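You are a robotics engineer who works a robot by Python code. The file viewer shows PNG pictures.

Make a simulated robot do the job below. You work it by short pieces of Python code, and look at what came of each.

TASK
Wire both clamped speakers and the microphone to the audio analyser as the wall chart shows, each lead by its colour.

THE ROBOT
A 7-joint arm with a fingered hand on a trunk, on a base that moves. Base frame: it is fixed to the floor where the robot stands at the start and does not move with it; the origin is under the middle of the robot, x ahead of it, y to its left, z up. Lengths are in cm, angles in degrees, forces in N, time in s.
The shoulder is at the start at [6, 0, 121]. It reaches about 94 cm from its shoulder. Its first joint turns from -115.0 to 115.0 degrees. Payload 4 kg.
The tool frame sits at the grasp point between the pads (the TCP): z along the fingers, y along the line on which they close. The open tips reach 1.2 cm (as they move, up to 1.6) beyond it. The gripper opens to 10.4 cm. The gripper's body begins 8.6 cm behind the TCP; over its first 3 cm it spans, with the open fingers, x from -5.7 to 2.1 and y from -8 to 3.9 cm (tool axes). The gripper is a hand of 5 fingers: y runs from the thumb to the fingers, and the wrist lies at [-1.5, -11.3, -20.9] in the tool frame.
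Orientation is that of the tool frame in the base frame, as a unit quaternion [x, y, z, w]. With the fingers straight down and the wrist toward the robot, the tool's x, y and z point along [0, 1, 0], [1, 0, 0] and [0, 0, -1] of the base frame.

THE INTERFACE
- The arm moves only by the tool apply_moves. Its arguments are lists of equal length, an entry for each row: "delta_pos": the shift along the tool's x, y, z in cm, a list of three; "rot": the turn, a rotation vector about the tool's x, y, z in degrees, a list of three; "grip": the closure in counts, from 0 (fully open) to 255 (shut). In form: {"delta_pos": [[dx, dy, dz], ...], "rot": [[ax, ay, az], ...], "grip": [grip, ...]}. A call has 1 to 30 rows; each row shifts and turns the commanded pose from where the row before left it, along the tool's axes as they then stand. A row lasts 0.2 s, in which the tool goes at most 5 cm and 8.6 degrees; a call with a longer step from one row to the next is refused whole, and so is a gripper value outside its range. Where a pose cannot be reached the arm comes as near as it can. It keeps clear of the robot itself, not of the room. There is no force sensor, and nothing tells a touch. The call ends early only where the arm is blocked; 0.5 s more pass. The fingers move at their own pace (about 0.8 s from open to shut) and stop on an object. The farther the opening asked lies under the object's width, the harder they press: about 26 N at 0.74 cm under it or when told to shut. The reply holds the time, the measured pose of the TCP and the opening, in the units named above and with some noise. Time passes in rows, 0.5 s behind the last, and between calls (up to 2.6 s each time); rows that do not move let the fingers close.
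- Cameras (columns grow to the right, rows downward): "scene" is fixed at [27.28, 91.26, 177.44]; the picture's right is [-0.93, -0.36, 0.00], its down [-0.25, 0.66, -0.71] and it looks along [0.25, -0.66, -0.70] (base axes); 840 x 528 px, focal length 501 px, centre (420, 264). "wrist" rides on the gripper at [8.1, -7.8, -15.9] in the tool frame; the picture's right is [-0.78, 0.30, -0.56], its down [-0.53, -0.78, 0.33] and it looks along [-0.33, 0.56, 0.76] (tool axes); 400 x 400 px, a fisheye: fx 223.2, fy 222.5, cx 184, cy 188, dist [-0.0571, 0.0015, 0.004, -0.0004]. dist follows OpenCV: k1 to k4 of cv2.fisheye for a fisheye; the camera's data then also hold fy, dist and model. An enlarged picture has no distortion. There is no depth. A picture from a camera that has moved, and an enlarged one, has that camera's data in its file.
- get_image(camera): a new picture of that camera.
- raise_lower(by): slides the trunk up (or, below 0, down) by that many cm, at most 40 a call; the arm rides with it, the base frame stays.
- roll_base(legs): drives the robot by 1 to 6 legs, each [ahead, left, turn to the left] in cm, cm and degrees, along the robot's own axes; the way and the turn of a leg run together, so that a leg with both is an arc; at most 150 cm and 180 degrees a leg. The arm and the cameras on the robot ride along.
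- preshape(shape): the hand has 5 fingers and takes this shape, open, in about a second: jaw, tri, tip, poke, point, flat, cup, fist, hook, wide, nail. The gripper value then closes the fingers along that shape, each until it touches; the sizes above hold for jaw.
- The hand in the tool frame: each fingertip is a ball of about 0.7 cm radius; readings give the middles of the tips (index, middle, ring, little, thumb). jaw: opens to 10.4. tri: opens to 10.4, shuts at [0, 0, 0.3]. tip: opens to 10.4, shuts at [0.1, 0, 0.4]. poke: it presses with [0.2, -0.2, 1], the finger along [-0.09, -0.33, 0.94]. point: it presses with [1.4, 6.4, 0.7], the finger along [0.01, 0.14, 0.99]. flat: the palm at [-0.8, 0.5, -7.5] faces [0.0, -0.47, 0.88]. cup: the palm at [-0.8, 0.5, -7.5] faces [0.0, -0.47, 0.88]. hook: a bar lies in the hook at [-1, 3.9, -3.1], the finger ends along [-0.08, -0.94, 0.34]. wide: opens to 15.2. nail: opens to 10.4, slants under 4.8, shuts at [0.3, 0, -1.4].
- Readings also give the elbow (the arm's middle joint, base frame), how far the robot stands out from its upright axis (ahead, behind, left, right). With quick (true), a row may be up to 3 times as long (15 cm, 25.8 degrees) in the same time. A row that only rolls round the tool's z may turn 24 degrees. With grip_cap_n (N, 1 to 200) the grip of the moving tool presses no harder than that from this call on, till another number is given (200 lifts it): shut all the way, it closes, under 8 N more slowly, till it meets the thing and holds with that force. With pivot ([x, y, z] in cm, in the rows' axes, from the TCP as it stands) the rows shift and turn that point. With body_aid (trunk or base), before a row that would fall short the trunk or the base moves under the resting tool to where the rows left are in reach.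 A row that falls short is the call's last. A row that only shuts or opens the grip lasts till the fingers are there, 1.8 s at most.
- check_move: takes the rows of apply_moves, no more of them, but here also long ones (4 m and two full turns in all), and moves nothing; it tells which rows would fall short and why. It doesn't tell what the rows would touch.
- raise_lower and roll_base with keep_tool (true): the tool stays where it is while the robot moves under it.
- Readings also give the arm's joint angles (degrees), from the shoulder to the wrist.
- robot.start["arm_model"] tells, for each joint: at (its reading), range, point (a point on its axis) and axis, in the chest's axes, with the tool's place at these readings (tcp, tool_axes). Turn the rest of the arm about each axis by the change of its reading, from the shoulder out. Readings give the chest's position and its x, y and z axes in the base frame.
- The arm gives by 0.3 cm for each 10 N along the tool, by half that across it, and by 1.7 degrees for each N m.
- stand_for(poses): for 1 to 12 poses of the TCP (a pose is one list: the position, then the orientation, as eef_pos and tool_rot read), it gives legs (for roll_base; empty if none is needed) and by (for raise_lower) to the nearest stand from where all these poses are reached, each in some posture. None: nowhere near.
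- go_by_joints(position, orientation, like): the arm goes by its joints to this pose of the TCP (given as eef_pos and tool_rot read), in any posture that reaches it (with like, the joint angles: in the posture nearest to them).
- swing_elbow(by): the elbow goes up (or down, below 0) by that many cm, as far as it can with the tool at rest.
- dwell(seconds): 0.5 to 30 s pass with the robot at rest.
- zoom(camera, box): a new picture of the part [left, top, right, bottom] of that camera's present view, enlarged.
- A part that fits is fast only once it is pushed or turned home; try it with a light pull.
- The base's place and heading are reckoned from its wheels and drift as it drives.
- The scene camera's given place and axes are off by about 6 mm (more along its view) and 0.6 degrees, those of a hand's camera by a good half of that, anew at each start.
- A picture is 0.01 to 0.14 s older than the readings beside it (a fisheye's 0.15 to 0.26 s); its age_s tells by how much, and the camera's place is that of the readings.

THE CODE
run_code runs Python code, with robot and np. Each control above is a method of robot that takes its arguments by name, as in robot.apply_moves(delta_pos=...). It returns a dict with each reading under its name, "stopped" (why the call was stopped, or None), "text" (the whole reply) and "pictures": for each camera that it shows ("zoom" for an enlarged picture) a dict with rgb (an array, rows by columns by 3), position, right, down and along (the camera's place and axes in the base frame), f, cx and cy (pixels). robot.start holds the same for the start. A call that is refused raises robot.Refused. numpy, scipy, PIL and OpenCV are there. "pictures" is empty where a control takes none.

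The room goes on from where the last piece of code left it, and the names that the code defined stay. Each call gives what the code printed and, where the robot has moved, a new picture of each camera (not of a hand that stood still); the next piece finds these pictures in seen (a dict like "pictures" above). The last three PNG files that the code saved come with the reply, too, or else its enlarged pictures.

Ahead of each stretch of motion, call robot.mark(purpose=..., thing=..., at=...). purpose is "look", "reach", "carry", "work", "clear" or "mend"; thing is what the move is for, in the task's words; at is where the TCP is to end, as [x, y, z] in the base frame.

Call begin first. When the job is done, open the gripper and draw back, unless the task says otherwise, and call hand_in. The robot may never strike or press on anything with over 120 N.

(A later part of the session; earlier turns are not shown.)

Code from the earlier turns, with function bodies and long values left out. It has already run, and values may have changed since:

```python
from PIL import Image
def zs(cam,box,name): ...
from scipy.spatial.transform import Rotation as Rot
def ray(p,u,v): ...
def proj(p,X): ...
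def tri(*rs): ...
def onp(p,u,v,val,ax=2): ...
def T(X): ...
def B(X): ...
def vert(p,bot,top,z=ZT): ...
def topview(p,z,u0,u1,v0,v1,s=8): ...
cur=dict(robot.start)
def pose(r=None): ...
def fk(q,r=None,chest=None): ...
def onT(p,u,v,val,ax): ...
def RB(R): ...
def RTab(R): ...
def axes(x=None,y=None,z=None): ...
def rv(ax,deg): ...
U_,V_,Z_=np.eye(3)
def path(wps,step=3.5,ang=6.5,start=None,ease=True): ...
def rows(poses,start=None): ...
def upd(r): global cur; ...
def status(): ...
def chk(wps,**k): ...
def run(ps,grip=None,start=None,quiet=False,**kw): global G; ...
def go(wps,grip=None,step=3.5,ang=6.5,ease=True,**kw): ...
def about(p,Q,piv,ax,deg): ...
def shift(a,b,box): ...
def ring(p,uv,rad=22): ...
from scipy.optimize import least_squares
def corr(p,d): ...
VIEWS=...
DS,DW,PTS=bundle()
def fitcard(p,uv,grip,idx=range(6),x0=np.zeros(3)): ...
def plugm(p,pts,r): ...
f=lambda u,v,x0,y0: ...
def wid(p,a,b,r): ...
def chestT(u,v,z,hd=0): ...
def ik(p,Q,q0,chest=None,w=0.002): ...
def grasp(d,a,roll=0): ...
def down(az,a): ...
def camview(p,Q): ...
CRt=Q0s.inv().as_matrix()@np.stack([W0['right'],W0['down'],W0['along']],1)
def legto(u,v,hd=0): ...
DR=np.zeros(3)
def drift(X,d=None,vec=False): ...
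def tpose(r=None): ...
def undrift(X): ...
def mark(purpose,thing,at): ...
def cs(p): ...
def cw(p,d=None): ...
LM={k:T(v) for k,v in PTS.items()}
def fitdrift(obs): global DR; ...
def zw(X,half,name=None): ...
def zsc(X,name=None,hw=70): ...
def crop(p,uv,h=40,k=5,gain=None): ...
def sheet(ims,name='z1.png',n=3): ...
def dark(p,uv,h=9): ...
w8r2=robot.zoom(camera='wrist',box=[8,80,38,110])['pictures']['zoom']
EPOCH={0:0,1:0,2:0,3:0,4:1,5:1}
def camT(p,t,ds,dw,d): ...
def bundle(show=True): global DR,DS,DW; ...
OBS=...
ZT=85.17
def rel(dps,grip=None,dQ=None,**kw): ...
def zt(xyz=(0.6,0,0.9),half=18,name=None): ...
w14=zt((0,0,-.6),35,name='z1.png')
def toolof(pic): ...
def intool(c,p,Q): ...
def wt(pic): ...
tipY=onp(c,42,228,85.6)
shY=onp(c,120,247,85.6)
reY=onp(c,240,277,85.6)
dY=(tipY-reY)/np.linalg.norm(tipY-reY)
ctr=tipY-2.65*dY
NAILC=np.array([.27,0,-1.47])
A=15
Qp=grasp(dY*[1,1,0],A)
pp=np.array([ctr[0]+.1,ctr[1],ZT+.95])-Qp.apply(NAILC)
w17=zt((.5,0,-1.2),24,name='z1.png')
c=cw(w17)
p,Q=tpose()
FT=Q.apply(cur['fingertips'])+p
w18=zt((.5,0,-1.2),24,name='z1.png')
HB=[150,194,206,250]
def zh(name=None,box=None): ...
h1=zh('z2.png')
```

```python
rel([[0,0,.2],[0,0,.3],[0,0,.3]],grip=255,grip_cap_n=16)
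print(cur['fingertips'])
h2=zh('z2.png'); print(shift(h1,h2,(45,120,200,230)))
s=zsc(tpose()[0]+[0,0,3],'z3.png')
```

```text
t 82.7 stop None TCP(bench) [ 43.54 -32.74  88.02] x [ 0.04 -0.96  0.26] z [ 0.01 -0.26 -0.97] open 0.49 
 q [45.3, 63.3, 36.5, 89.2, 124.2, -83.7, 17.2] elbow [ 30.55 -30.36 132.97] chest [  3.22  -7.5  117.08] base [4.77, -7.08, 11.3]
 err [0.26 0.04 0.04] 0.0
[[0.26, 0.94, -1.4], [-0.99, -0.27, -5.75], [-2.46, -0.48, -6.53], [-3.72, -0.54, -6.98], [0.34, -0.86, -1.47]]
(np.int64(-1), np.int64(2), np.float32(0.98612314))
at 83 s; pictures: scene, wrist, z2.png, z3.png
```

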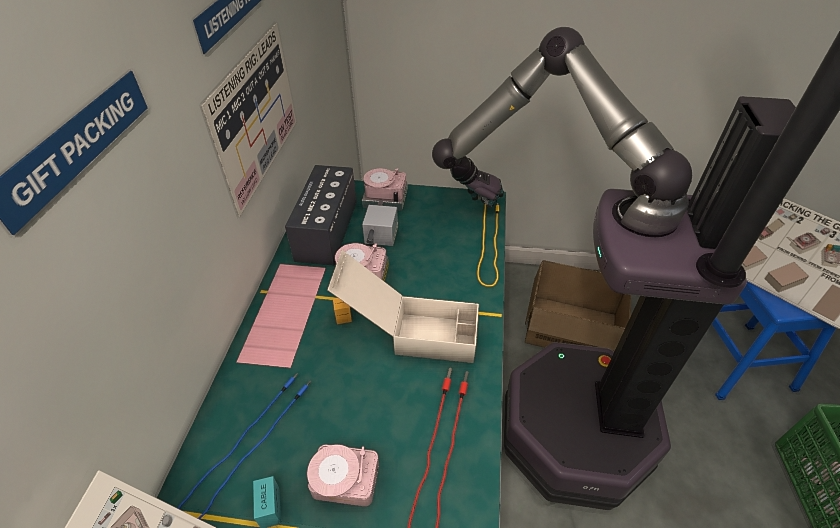

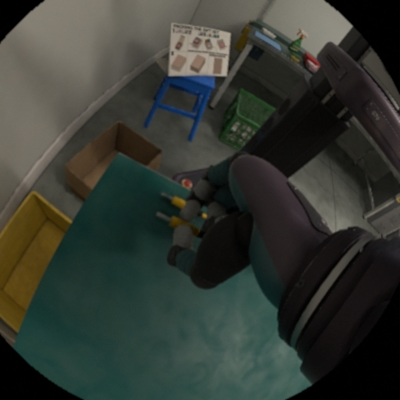

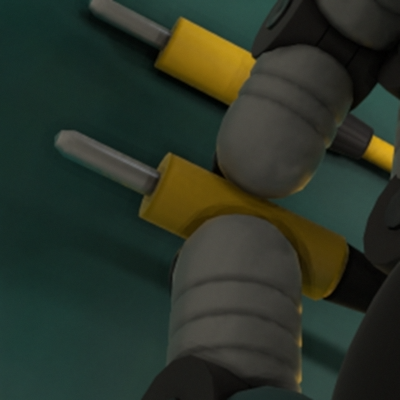

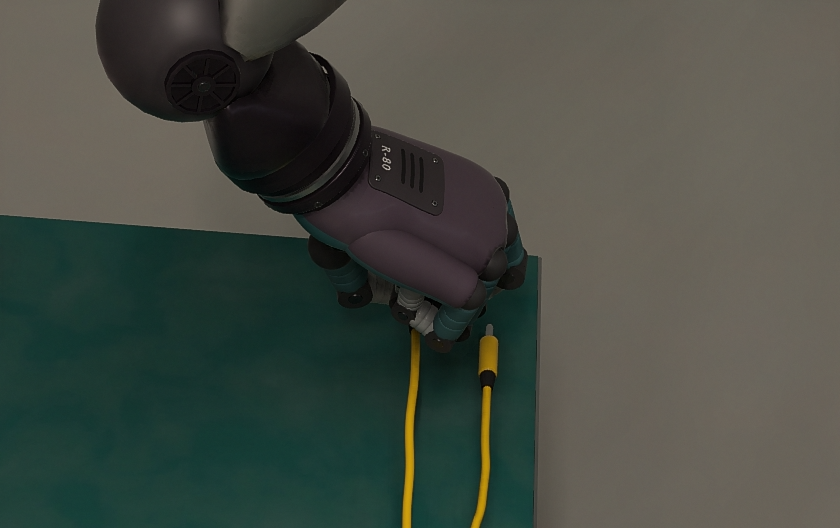

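```python
def plug_in_hand(h,tip,rear,y=0.0):
    c=wt(h); a=onp(c,*tip,y,1); b=onp(c,*rear,y,1); d=(a-b)/np.linalg.norm(a-b); return a,d,np.linalg.norm(a-b)
tipT,dT,L=plug_in_hand(h2,(57,136),(333,274),0.04); print(tipT,dT,L,np.degrees(np.arctan2(dT[2],dT[0])))
def pose_for(tipT,dT,tip,d,Qnom):
    """tool pose near Qnom that puts the pin's tip at tip, pointing along d"""
    a=Qnom.apply(dT); d=np.array(d,float); ax=np.cross(a,d); n=np.linalg.norm(ax)
    Q=(Rot.from_rotvec(ax/n*np.arctan2(n,a@d)) if n>1e-9 else Rot.identity())*Qnom
    return np.array(tip,float)-Q.apply(tipT),Q
pI,QI=pose_for(tipT,dT,LM['ref']-1.6*U_,U_,grasp(U_,15,28))
print(pI)
wps=[(np.array([50,-26,95.]),grasp(rv(Z_,35).apply(-V_),15,5)),(np.array([57,-8,94.]),grasp(rv(Z_,-8).apply(U_),15,22)),(pI,QI)]
r=chk(wps)
mark('carry','yellow lead to the reference speaker',pI)
go(wps,step=2.8,ang=6)
h3=zh('z2.png'); print(shift(h2,h3,(45,120,200,230)))
s3=zsc(LM['ref'],'z3.png')
```

```text
[ 2.78  0.04 -0.75] [0.99 0.   0.17] 3.918524417991944 9.8122327920818
[63.05  0.42 89.5 ]
19 every row is in reach
fingertips at the last pose, as now bent (base frame): [[62.3, 12.3, 90.2], [60.6, 11.1, 94.5], [58.9, 10.8, 95.0], [57.7, 10.4, 95.2], [61.9, 13.9, 91.2]]
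t 87.8 stop None TCP(bench) [62.78  0.5  89.35] x [ 0.98 -0.08  0.15] z [ 0.17  0.46 -0.87] open 0.49 
 q [25.2, 67.7, 56.6, 89.2, 102.8, -62.2, -28.9] elbow [ 37.82 -22.11 130.43] chest [  3.28  -7.45 117.01] base [4.77, -7.08, 11.3]
 err [-0.27  0.08 -0.15] 0.15
(np.int64(-4), np.int64(14), np.float32(0.67155695))
at 88 s; pictures: scene, wrist, z2.png, z3.png
```

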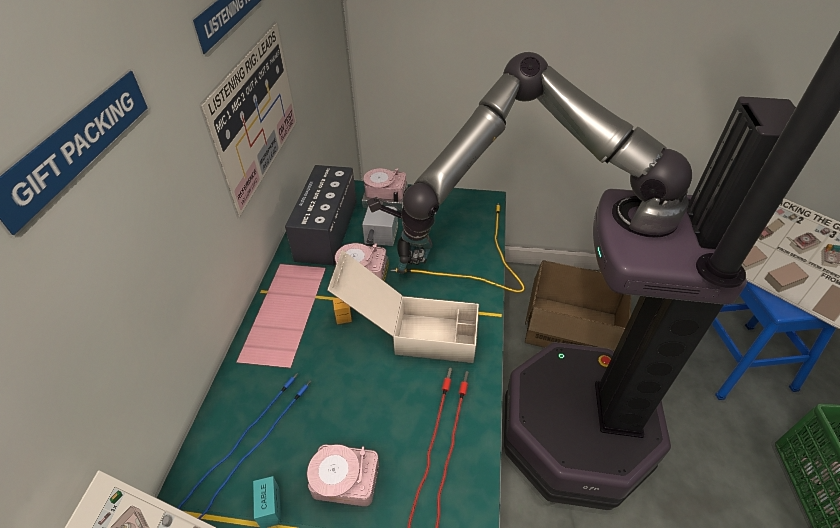

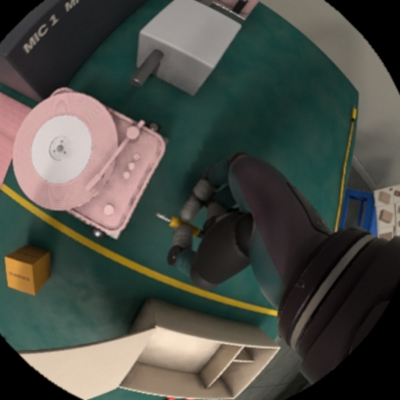

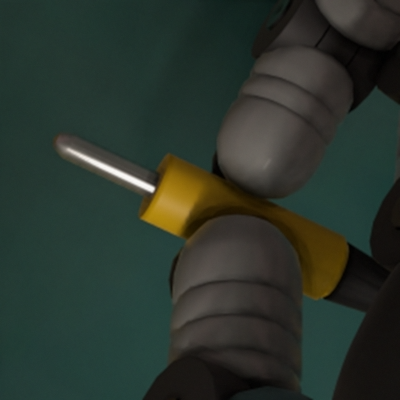

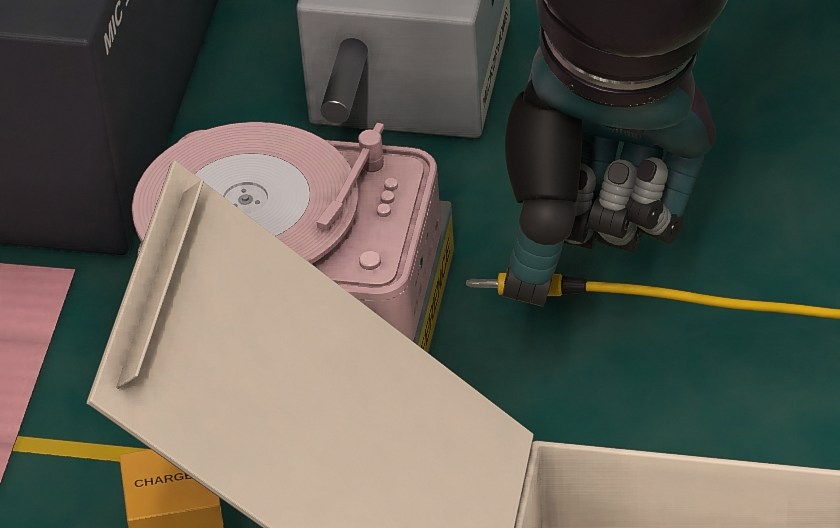

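```python
w20=zh('z1.png',[50,110,200,260])
ims=[crop(s3,(450,270),50,5),crop(s3,(540,285),50,5),crop(s3,(380,215),50,5),crop(w8r2,(240,130),50,5),crop(w8r2,(70,50),50,5),crop(h3,(100,170),50,5)]
sheet(ims,'z2.png')
```

```text
at 88 s; pictures: z1.png, z2.png
```

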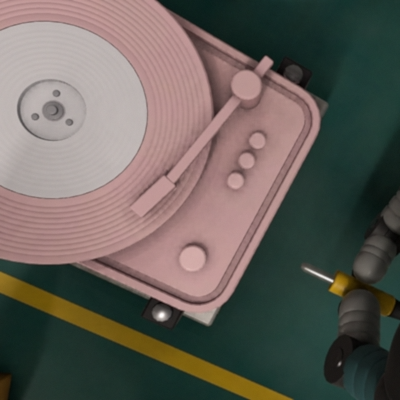

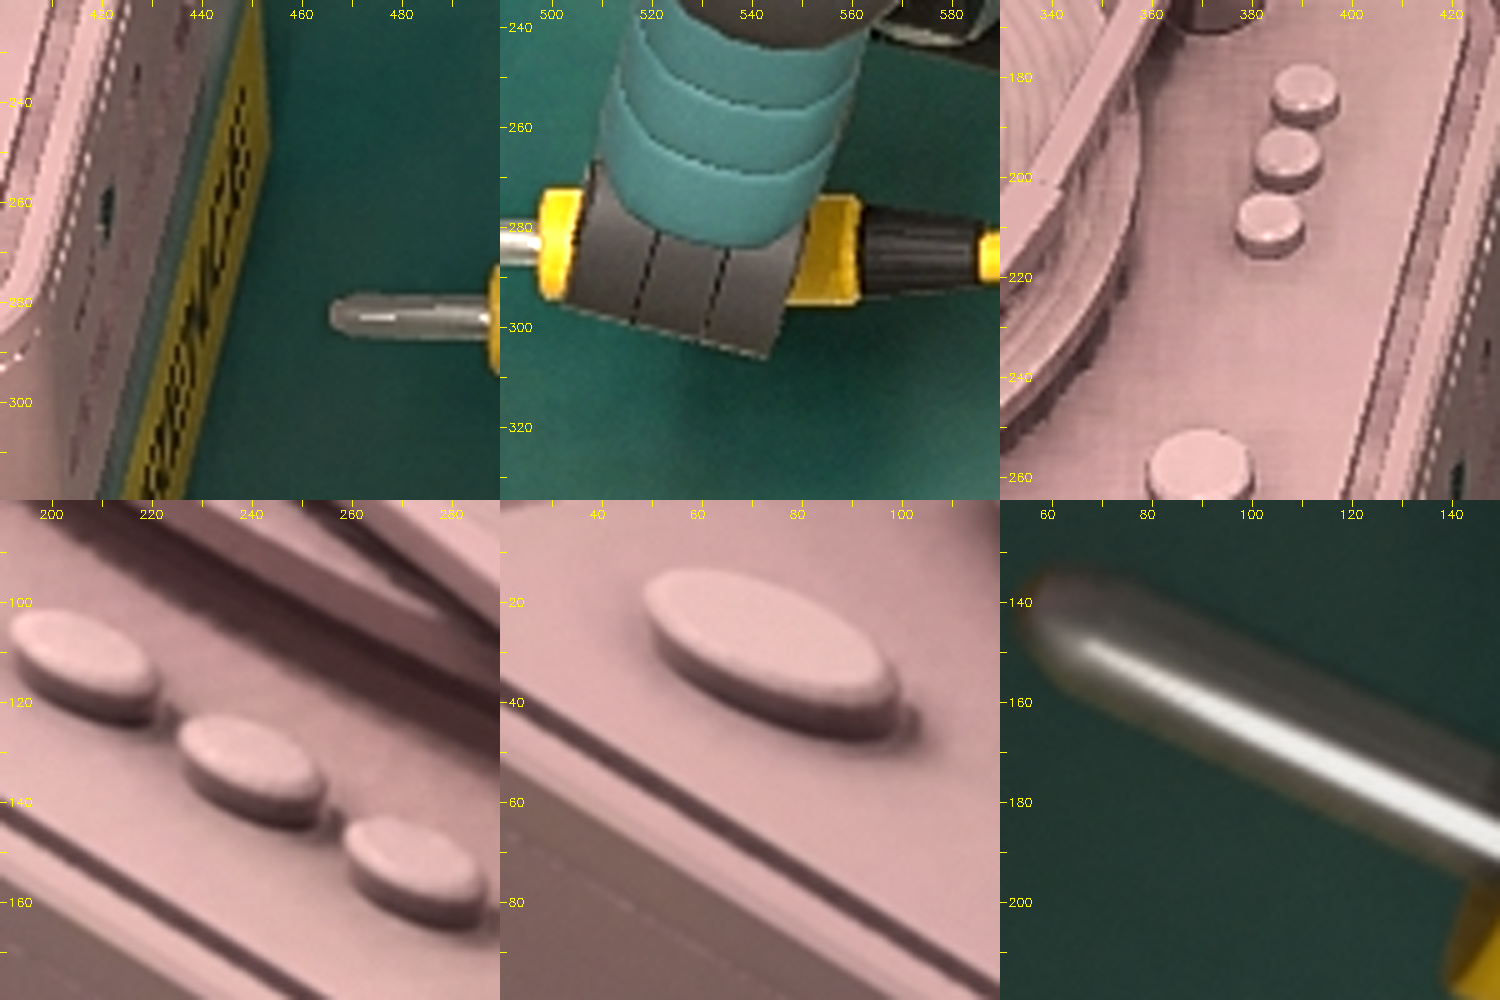

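```python
VIEWS.update({'w20':(w20,'w',7),'h3':(h3,'w',7),'s3':(s3,'s',None)}); EPOCH[7]=1
for n,a,b_,c_ in [('rB',(369.7,258.5),(74,26),(192.5,257.5)),('rb1',(383.6,208.5),(206.5,110),(235,181)),('rb2',(387.3,195.3),(240,131),(246.5,160.5)),('rb3',(390.7,183),(272.5,151.5),(257.5,140))]:
    OBS+=[(n,'s3',a,.6),(n,'w8r2',b_,1),(n,'w20',c_,.7)]
OBS+=[('ref','s3',(421,262),.7),('refhub','w20',(52,109.5),1.5)]
dv=bundle(False); print(dv[-1],{k:LM[k].round(2) for k in('ref','mic','test','rB','rb1','rb2','rb3')})
def cwv(p,i): return camT(p,'w',None,DW+dv[i],DR)
def line3(c1,l1,c2,l2):
    """l: (tip pixel, a pixel farther back on the axis)"""
    tip,e=tri(ray(c1,*l1[0]),ray(c2,*l2[0]))
    n1=np.cross(ray(c1,*l1[0])[1],ray(c1,*l1[1])[1]); n2=np.cross(ray(c2,*l2[0])[1],ray(c2,*l2[1])[1]); d=np.cross(n1,n2); d/=np.linalg.norm(d)
    back=tri(ray(c1,*l1[1]),ray(c2,*l2[1]))[0]
    if d@(tip-back)<0: d=-d
    return tip,d,e
tip,d,e=line3(cwv(h3,7),[(54,139.5),(334,268.5)],cs(s3),[(465.5,282.6),(586,285.5)])
print('tip',tip,'dir',d.round(3),e,'tip-socket',tip-LM['ref'])
p,Q=toolof(h3); print('in tool',Q.inv().apply(tip-p),Q.inv().apply(d))
```

```text
cost 14.0 scene [-0.04  0.22 -1.52 -0.43  0.32  0.4 ] wrist [ 0.25 -0.26 -0.54 -0.19 -0.09  0.04] drift [-0.56  0.07  0.63]
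big []
[-0.02 -0.01 -0.01  0.01 -0.01 -0.01] {'ref': array([67.24, -0.11, 90.58]), 'mic': array([ 67.24, -17.51,  90.04]), 'test': array([ 67.29, -33.05,  90.58]), 'rB': array([68.95,  1.52, 92.22]), 'rb1': array([68.95, -1.36, 92.21]), 'rb2': array([68.95, -2.14, 92.22]), 'rb3': array([68.95, -2.91, 92.2 ])}
tip [65.36  0.28 90.03] dir [ 1.    0.04 -0.06] [0.0, 0.0] tip-socket [-1.88  0.38 -0.55]
in tool [ 2.7   0.22 -0.26] [ 0.97 -0.    0.24]
at 88 s; pictures: none, as the robot has not moved
```

```python
pn,Qn=pose(); print('cam in tool',Qn.inv().apply(h3['position']-pn),Qn.inv().apply(w20['position']-pn),np.degrees((Qn.inv()*Rot.from_matrix(np.stack([h3['right'],h3['down'],h3['along']],1))*Rot.from_matrix(CRt).inv()).as_rotvec()))
CPt=np.array([8.1,-7.8,-15.9])
def align(tip,d,tip2,d2,n=None,grip=None,via=None,**kw):
    p,Q=tpose(); ax=np.cross(d,d2); s=np.linalg.norm(ax); w=ax/max(s,1e-9)*np.arctan2(s,np.dot(d,d2))
    tip2=np.array(tip2,float); n=n or int(max(2,np.ceil(np.linalg.norm(tip2-tip)/.6),np.ceil(np.degrees(np.linalg.norm(w))/2.5)))
    ps=[]
    for i in range(1,n+1):
        f=i/n; g=min(1,f*1.4) if via is None else f
        R=Rot.from_rotvec(w*g); dl=tip2-tip; al=(dl@d2)*np.array(d2,float)
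        ps.append((tip+al*f+(dl-al)*g+R.apply(p-tip),R*Q))
    return run(ps,grip,start=(p,Q),**kw)
mark('carry','yellow lead to the reference speaker',tpose()[0]+LM['ref']-.4*U_-tip)
align(tip,d,LM['ref']-.4*U_,U_)
h4=zh(); w21=zh('z1.png',[50,110,200,260]); s4=zsc(LM['ref'])
sheet([crop(s4,(450,270),50,5),crop(s4,(510,275),50,5),crop(h4,(100,170),100,2.5)],'z2.png'); Image.fromarray(h4['rgb']).save('z3.png')
```

```text
cam in tool [  8.04  -7.93 -15.83] [  8.04  -7.93 -15.83] [-0.14 -0.1  -0.14]
t 88.9 stop None TCP(bench) [64.45  0.18 89.81] x [ 0.97 -0.12  0.21] z [ 0.24  0.45 -0.86] open 0.49 
 q [24.9, 67.2, 55.8, 88.8, 100.4, -60.2, -25.5] elbow [ 37.99 -22.16 130.6 ] chest [  3.29  -7.44 117.01] base [4.78, -7.08, 11.3]
 err [ 0.08 -0.07  0.07] 0.2
at 89 s; pictures: scene, wrist, z1.png, z2.png, z3.png
```

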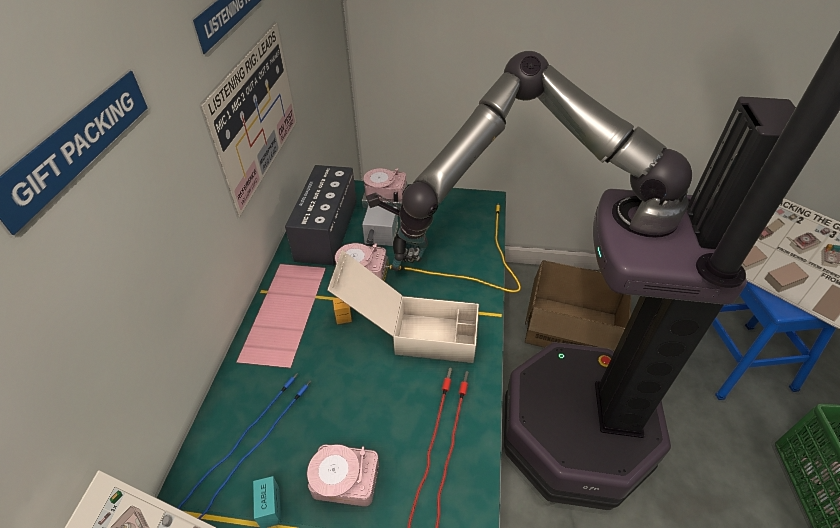

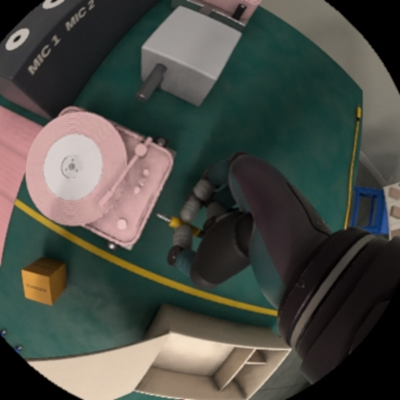

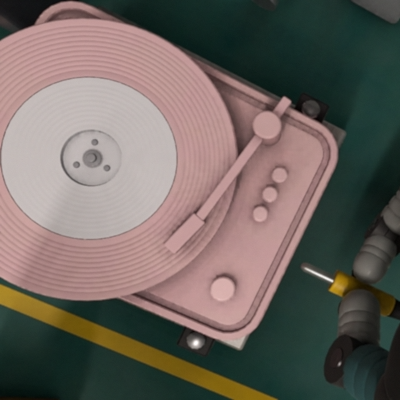

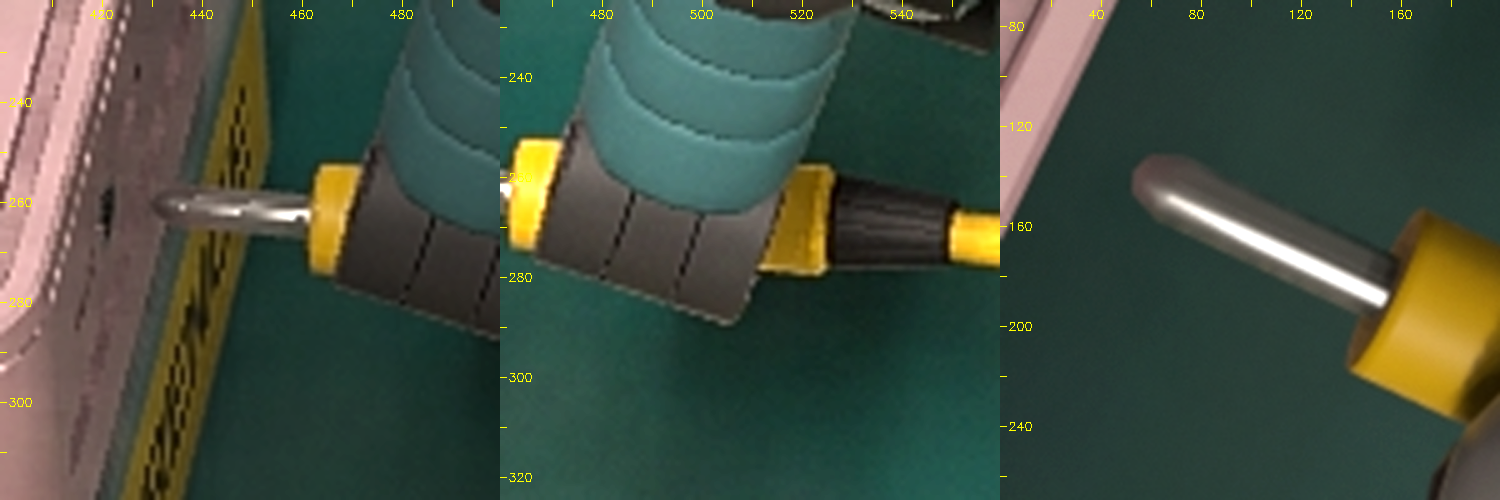

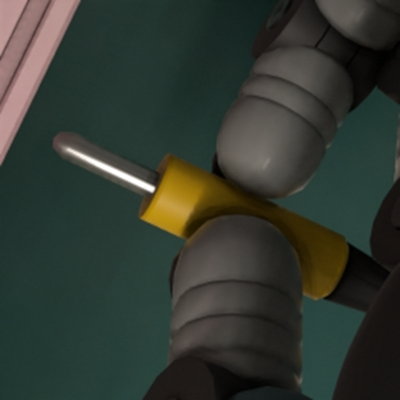

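```python
def register(obs,sig=(.08,.12)):
    """small pose correction for the present hand view from known landmarks"""
    f=lambda x:np.r_[np.concatenate([(proj(camT(p,'w',None,DW+x,DR),LM[n])-np.array(uv))/s for p,n,uv,s in obs]),x[:3]/sig[0],x[3:]/sig[1]]
    s=least_squares(f,np.zeros(6)); print('reg',s.x.round(2),'res',s.fun[:-6].round(1)); return lambda p:camT(p,'w',None,DW+s.x,DR)
cv_=register([(w21,'rB',(222.5,289.5),.8),(w21,'rb1',(260,214.5),.8),(w21,'rb2',(269.5,194.5),.8),(w21,'rb3',(279,175),.8),(w21,'refhub',(92.5,157.5),1.5)])
tip,d,e=line3(cv_(h4),[(53,138.5),(334,268.5)],cs(s4),[(430.3,260.5),(549.5,271.8)])
print('dir',d.round(3),e,'tip-socket',tip-LM['ref'])
```

```text
reg [ 0.17  0.    0.04  0.01  0.12 -0.03] res [ 0.4 -0.5 -0.1 -0.3  0.5  0.1  0.3  0.3 -0.7  0.9]
dir [ 1. -0. -0.] [0.06, 0.06] tip-socket [-0.42 -0.14  0.03]
at 89 s; pictures: none, as the robot has not moved
```

```python
mark('work','yellow lead into the reference speaker',tpose()[0]+[2.0,.13,0])
rel([[.1,.13,-.02],[.25,0,0],[.25,0,0],[.3,0,0],[.3,0,0]])
h5=zh('z3.png'); s5=zsc(LM['ref'])
print(shift(h4,h5,(140,150,215,240)),cur['fingertips'])
sheet([crop(s5,(450,270),50,5),crop(h5,(100,170),100,2.5)],'z2.png',2)
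```

```text
t 90.4 stop None TCP(bench) [65.52  0.36 89.89] x [ 0.97 -0.12  0.21] z [ 0.24  0.45 -0.86] open 0.43 
 q [24.1, 68.1, 55.8, 86.2, 101.0, -60.9, -27.2] elbow [ 38.4  -21.55 129.89] chest [  3.26  -7.41 117.06] base [4.77, -7.08, 11.3]
 err [-0.13  0.06  0.1 ] 0.11
(np.int64(14), np.int64(7), np.float32(0.91610765)) [[0.41, 0.99, -1.28], [-0.99, -0.27, -5.75], [-2.46, -0.48, -6.53], [-3.72, -0.54, -6.98], [0.09, -0.95, -1.47]]
at 90 s; pictures: scene, wrist, z3.png, z2.png
```

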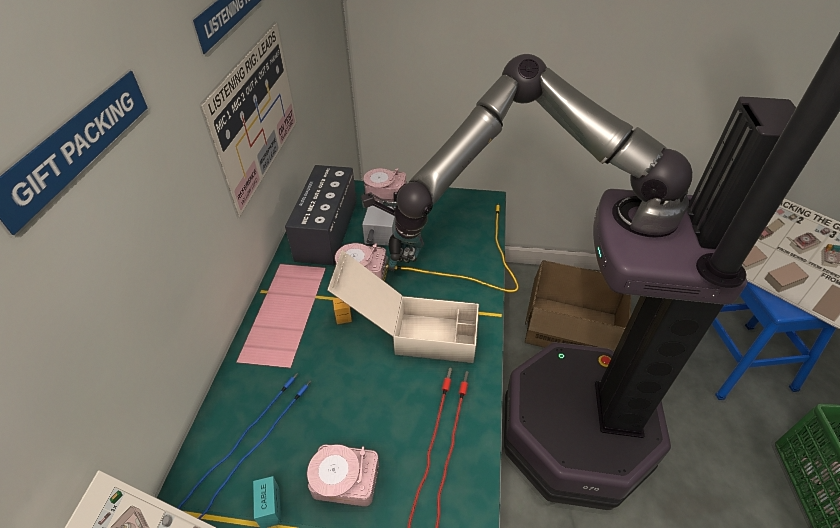

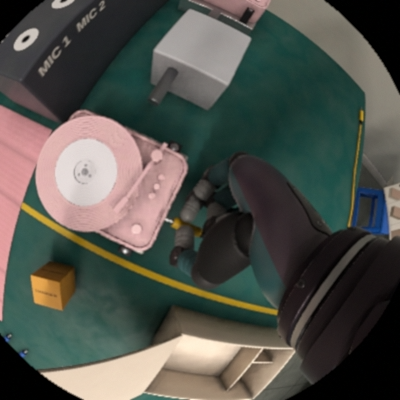

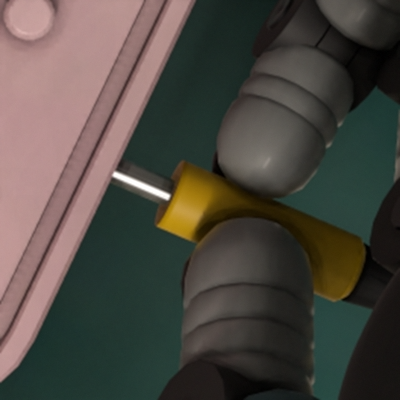

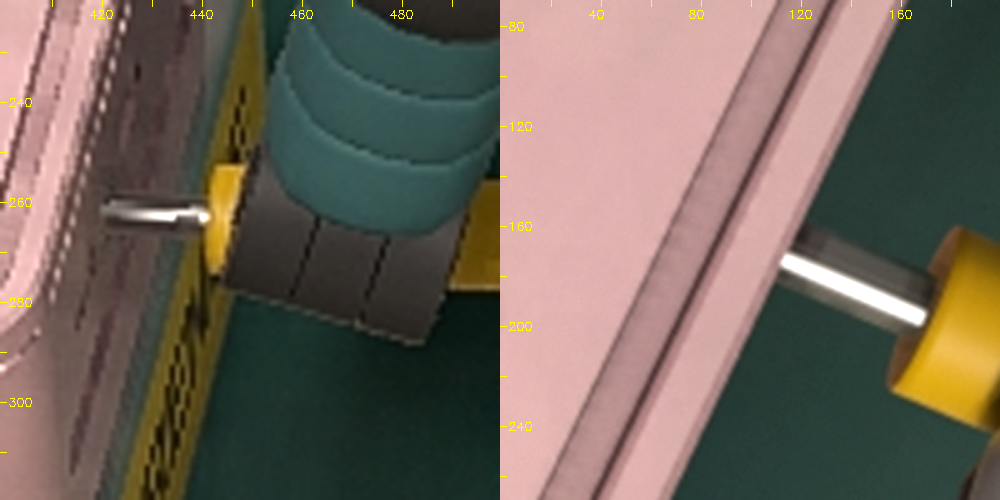

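```python
rel([[.2,0,0],[.3,0,0],[.3,0,0],[.2,0,0]],grip_cap_n=22)
h6=zh('z3.png'); s6=zsc(LM['ref'])
print(shift(h4,h6,(290,215,360,310)),cur['fingertips'])
sheet([crop(s6,(450,270),50,5),crop(h6,(200,200),100,2.5)],'z2.png',2)
```

```text
t 91.8 stop None TCP(bench) [66.12  0.34 89.69] x [ 0.97 -0.12  0.21] z [ 0.24  0.46 -0.86] open 0.25 
 q [23.4, 68.9, 55.8, 84.0, 101.5, -61.4, -28.4] elbow [ 38.58 -21.39 129.58] chest [  3.17  -7.35 117.1 ] base [4.76, -7.08, 11.3]
 err [-0.4  -0.03 -0.2 ] 0.25
(np.int64(15), np.int64(86), np.float32(0.68148255)) [[0.5, 1.01, -1.3], [-0.99, -0.27, -5.75], [-2.46, -0.48, -6.53], [-3.72, -0.54, -6.98], [0.01, -0.82, -1.57]]
at 92 s; pictures: scene, wrist, z3.png, z2.png
```

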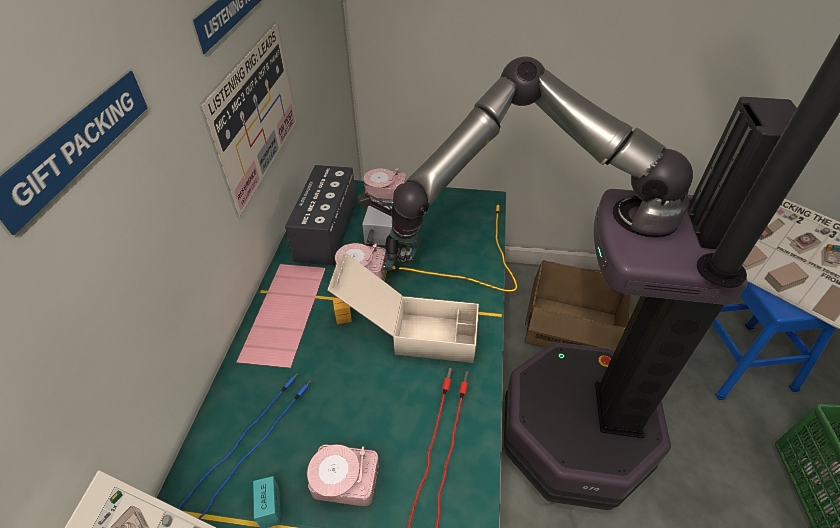

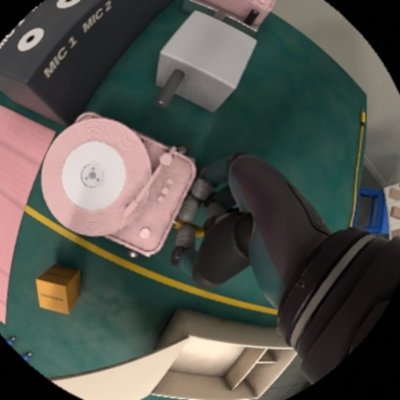

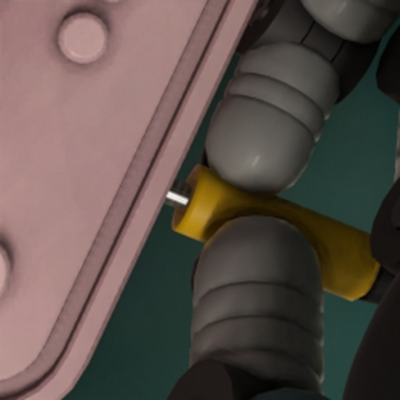

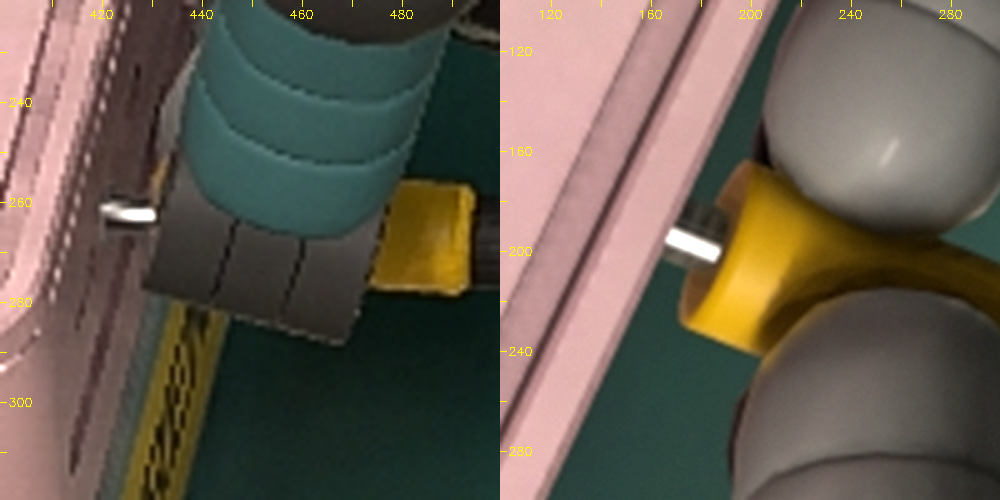

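```python
mark('work','yellow lead into the reference speaker: grip farther back',tpose()[0]+[-1.1,0,0])
rel([[-.35,0,0],[0,0,0],[-.5,0,0],[-.6,0,0]],grip=[255,218,218,218])
h7=zh('z3.png'); s7=zsc(LM['ref'])
print(cur['fingertips'])
sheet([crop(s7,(460,270),60,5),crop(h7,(200,200),120,2.5)],'z2.png',2)
```

```text
t 93.7 stop None TCP(bench) [65.05  0.31 89.81] x [ 0.97 -0.11  0.21] z [ 0.24  0.45 -0.86] open 1.53 
 q [24.3, 67.7, 55.7, 87.2, 100.8, -60.5, -26.5] elbow [ 38.28 -21.75 130.38] chest [  3.32  -7.55 117.19] base [4.77, -7.08, 11.3]
 err [ 0.38 -0.03  0.12] 0.41
[[0.26, 1.6, -1.31], [-0.94, -0.47, -4.65], [-2.46, -0.71, -5.53], [-3.54, -0.77, -6.26], [0.27, -1.51, -1.48]]
at 94 s; pictures: scene, wrist, z3.png, z2.png
```

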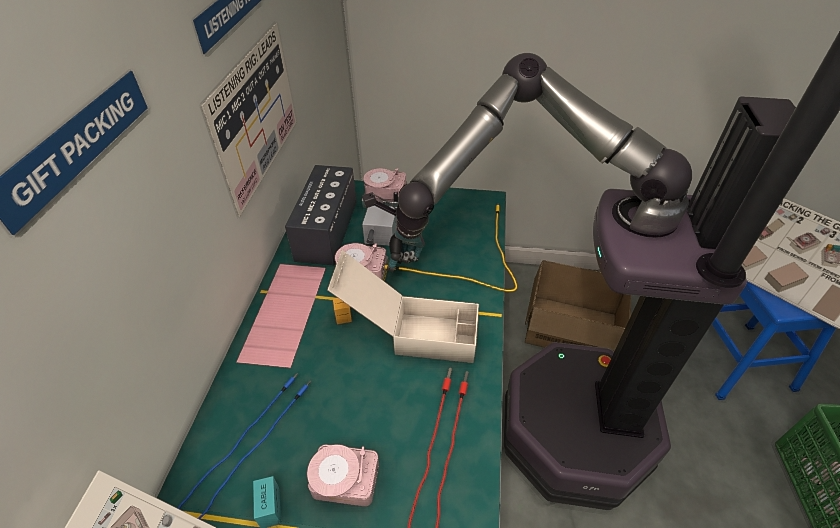

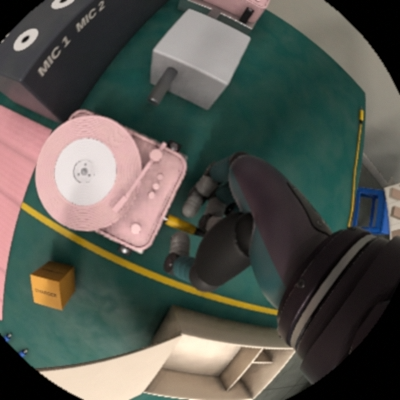

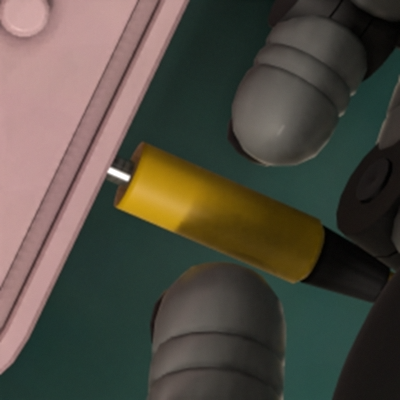

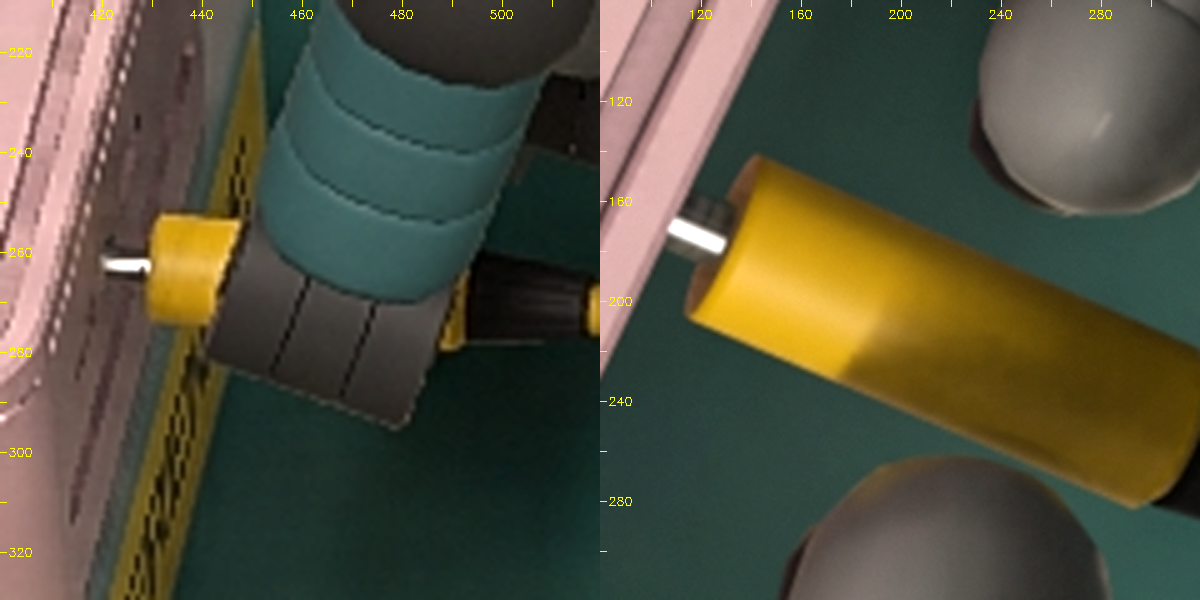

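```python
p,Q=tpose(); zp=Q.apply([0,0,1]); zp[0]=0; zp/=np.linalg.norm(zp)
mark('work','yellow lead into the reference speaker',p+.45*zp+[.3,0,0])
rel([.25*zp+[-.2,0,0],.2*zp+[-.15,0,0],[0,0,0]],grip=[218,218,255],grip_cap_n=26)
h8=zh('z1.png'); print(cur['fingertips'])
rel([[.2,0,0],[.25,0,0],[.2,0,0]])
h9=zh('z3.png'); s9=zsc(LM['ref']); print(cur['fingertips'])
sheet([crop(s9,(460,270),60,5),crop(h9,(200,200),120,2.5)],'z2.png',2)
```

```text
t 95.8 stop None TCP(bench) [64.93  0.43 89.38] x [ 0.97 -0.11  0.21] z [ 0.24  0.46 -0.86] open 0.28 
 q [24.1, 67.9, 55.4, 87.6, 100.4, -60.2, -25.7] elbow [ 38.41 -21.8  130.43] chest [  3.33  -7.57 117.19] base [4.78, -7.08, 11.3]
 err [ 0.23 -0.09 -0.03] 0.11
[[0.38, 0.74, -1.38], [-0.78, -0.41, -5.32], [-2.52, -0.67, -6.2], [-3.6, -0.77, -6.7], [0.34, -1.01, -1.58]]
t 96.9 stop None TCP(bench) [65.13  0.25 89.26] x [ 0.97 -0.12  0.21] z [ 0.24  0.45 -0.86] open 0.28 
 q [23.8, 68.4, 55.4, 86.6, 100.6, -60.4, -26.3] elbow [ 38.71 -21.73 130.16] chest [  3.18  -7.58 117.06] base [4.75, -7.09, 11.3]
 err [-0.45 -0.18 -0.12] 0.23
[[0.38, 0.74, -1.38], [-0.74, -0.34, -5.91], [-2.48, -0.4, -6.63], [-3.72, -0.5, -7.09], [0.09, -0.91, -1.62]]
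at 97 s; pictures: scene, wrist, z1.png, z3.png, z2.png
```

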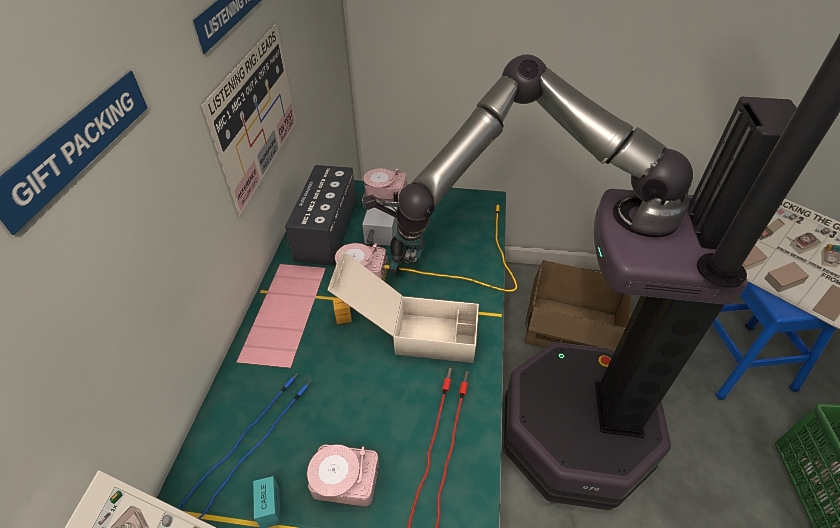

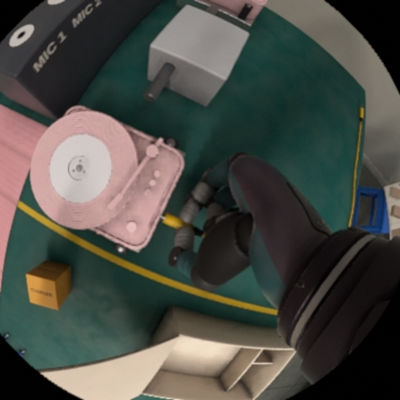

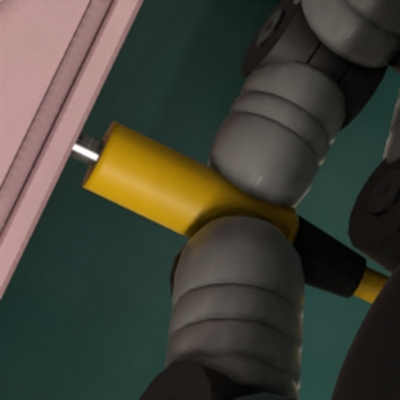

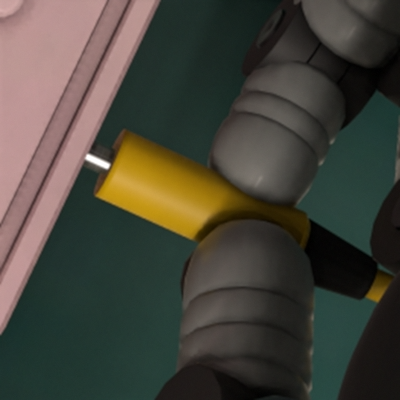

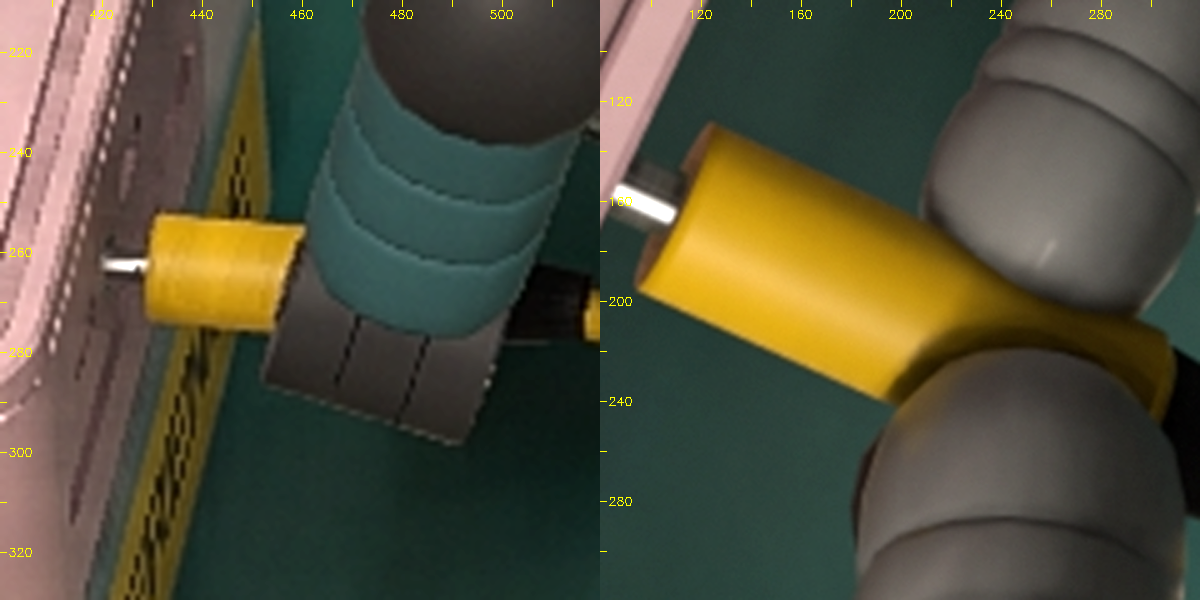

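```python
rel([[.15,0,0],[.15,0,0]])
h10=zh('z3.png'); s10=zsc(LM['ref']); print(cur['fingertips'])
sheet([crop(s10,(460,270),60,5),crop(h10,(200,200),120,2.5)],'z2.png',2)
```

```text
t 97.7 stop None TCP(bench) [65.46  0.41 89.27] x [ 0.97 -0.12  0.21] z [ 0.24  0.45 -0.86] open 0.28 
 q [23.6, 68.7, 55.3, 85.9, 100.7, -60.5, -26.6] elbow [ 38.46 -21.72 129.95] chest [  3.18  -7.37 117.11] base [4.78, -7.08, 11.3]
 err [0.03 0.15 0.01] 0.11
[[0.38, 0.74, -1.38], [-0.74, -0.34, -5.91], [-2.48, -0.4, -6.63], [-3.72, -0.5, -7.09], [0.09, -0.91, -1.69]]
at 98 s; pictures: scene, wrist, z3.png, z2.png
```

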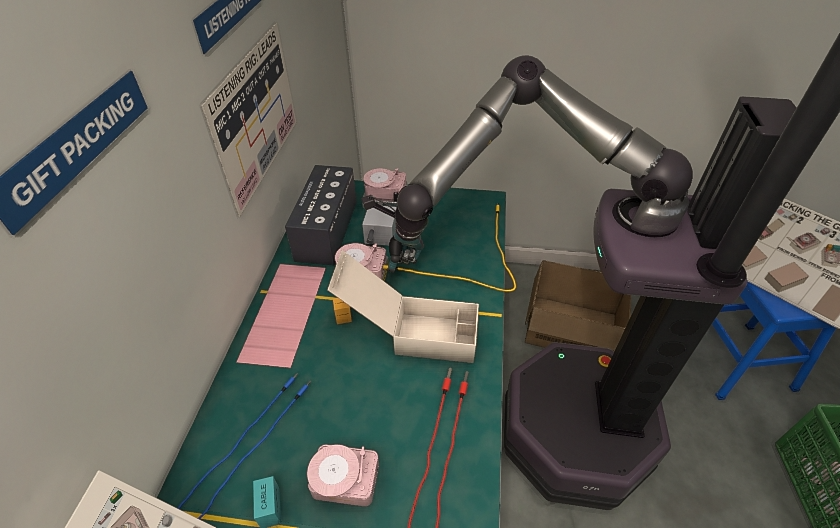

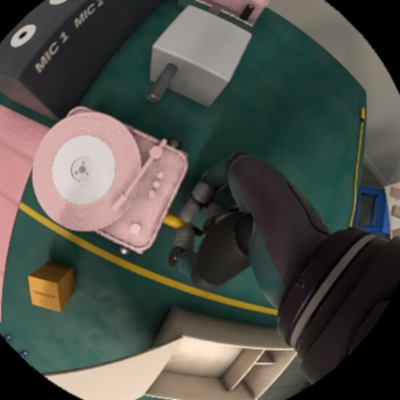

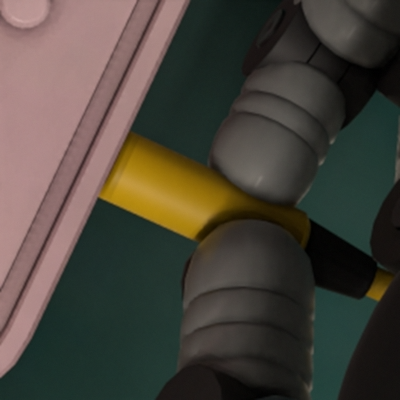

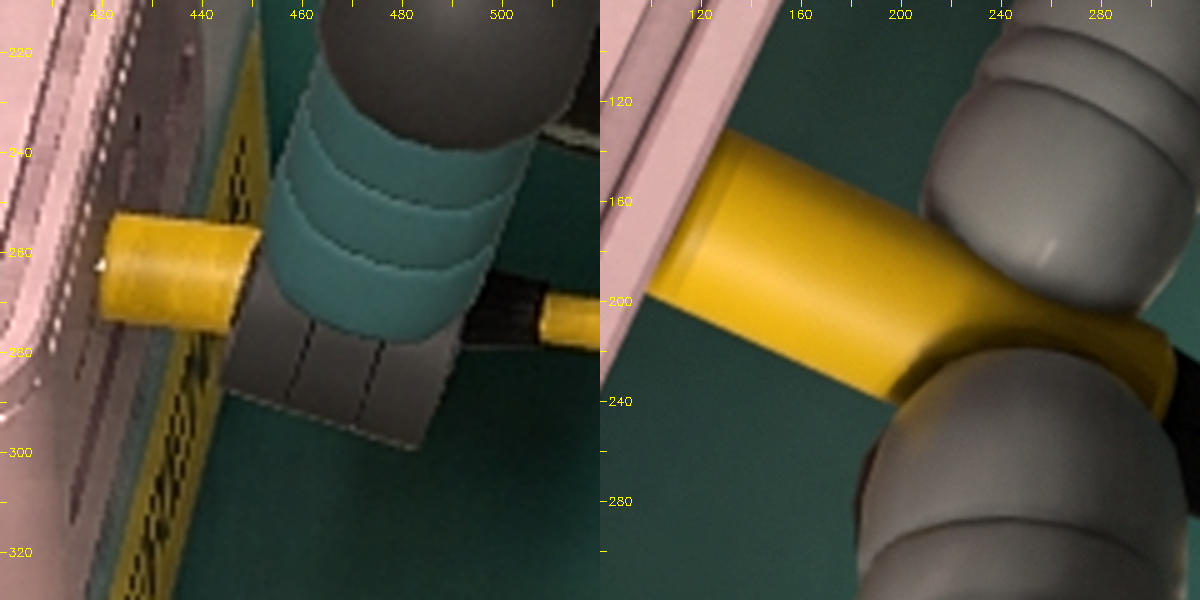

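```python
mark('work','yellow plug in the reference speaker: press home, light pull',tpose()[0]+[-.2,0,0])
rel([[.08,0,0],[0,0,0],[-.3,0,0],[-.3,0,0],[-.22,0,0]])
h11=zh('z3.png'); s11=zsc(LM['ref']); print(cur['fingertips'])
sheet([crop(s11,(460,270),60,5),crop(h11,(200,200),120,2.5)],'z2.png',2)
```

```text
t 99.0 stop None TCP(bench) [65.23  0.54 89.42] x [ 0.97 -0.12  0.21] z [ 0.24  0.45 -0.86] open 0.24 
 q [23.9, 68.1, 55.4, 87.0, 100.5, -60.2, -26.1] elbow [ 38.37 -21.61 129.88] chest [  3.44  -7.45 117.09] base [4.8, -7.07, 11.3]
 err [0.51 0.13 0.15] 0.11
[[0.38, 0.74, -1.38], [-0.74, -0.34, -5.91], [-2.48, -0.4, -6.63], [-3.72, -0.5, -7.09], [0.29, -1.02, -1.64]]
at 99 s; pictures: scene, wrist, z3.png, z2.png
```

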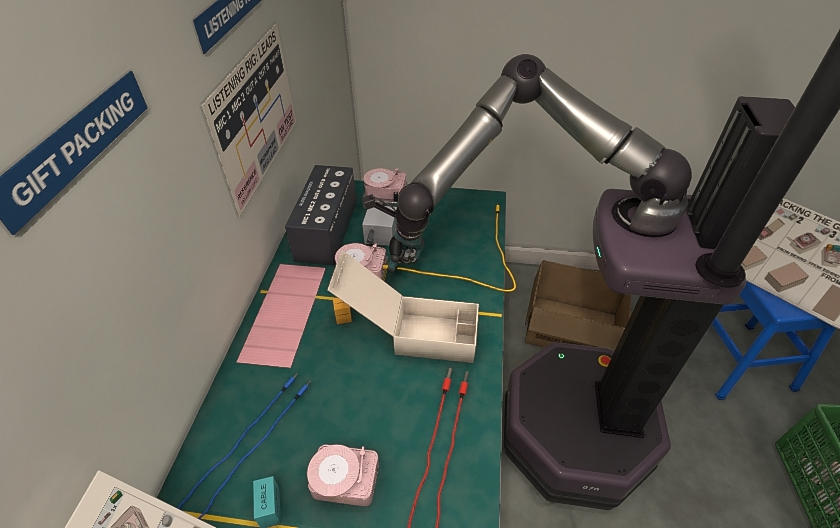

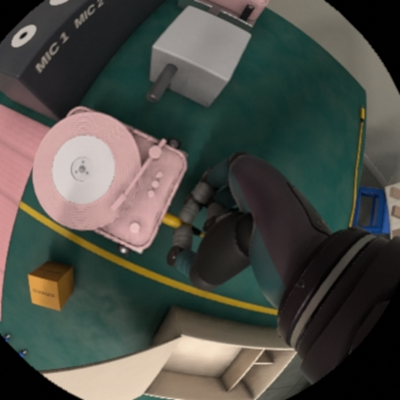

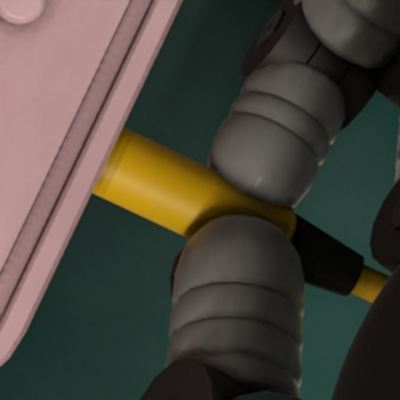

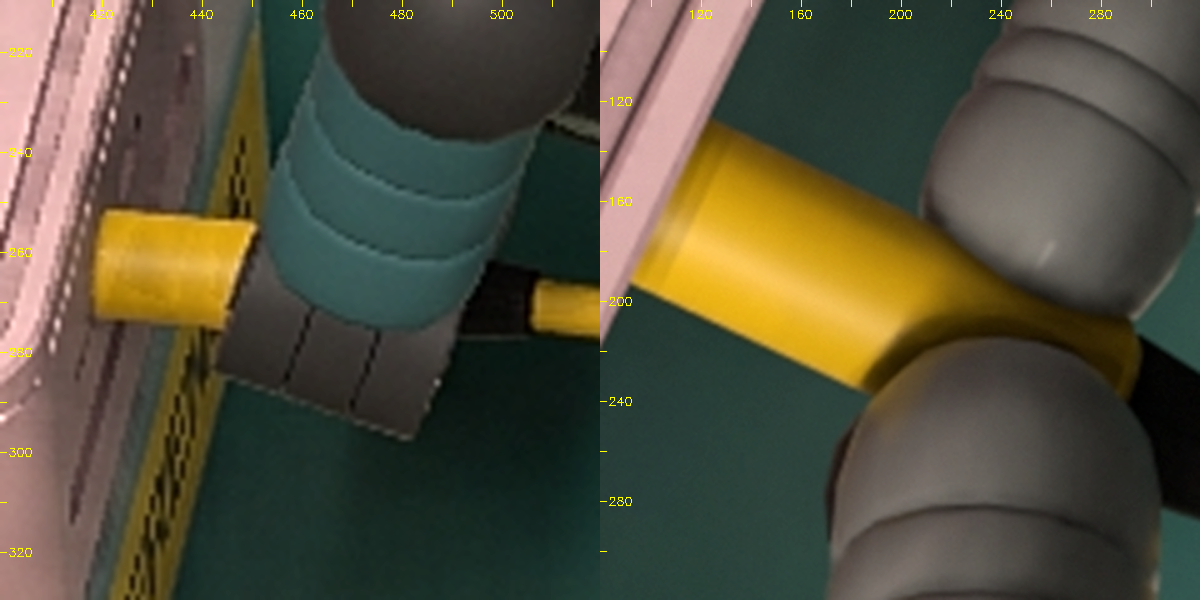

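```python
p,Q=tpose()
mark('clear','yellow plug in the reference speaker',p-5*zp+[-2,0,0])
rel([[.2,0,0],[0,0,0]],grip=[255,205],quiet=True)
sy=zsc(LM['y2'],'z1.png')
sref=zsc(LM['ref'],'z2.png')
```

```text
at 101 s; pictures: scene, wrist, z1.png, z2.png
```

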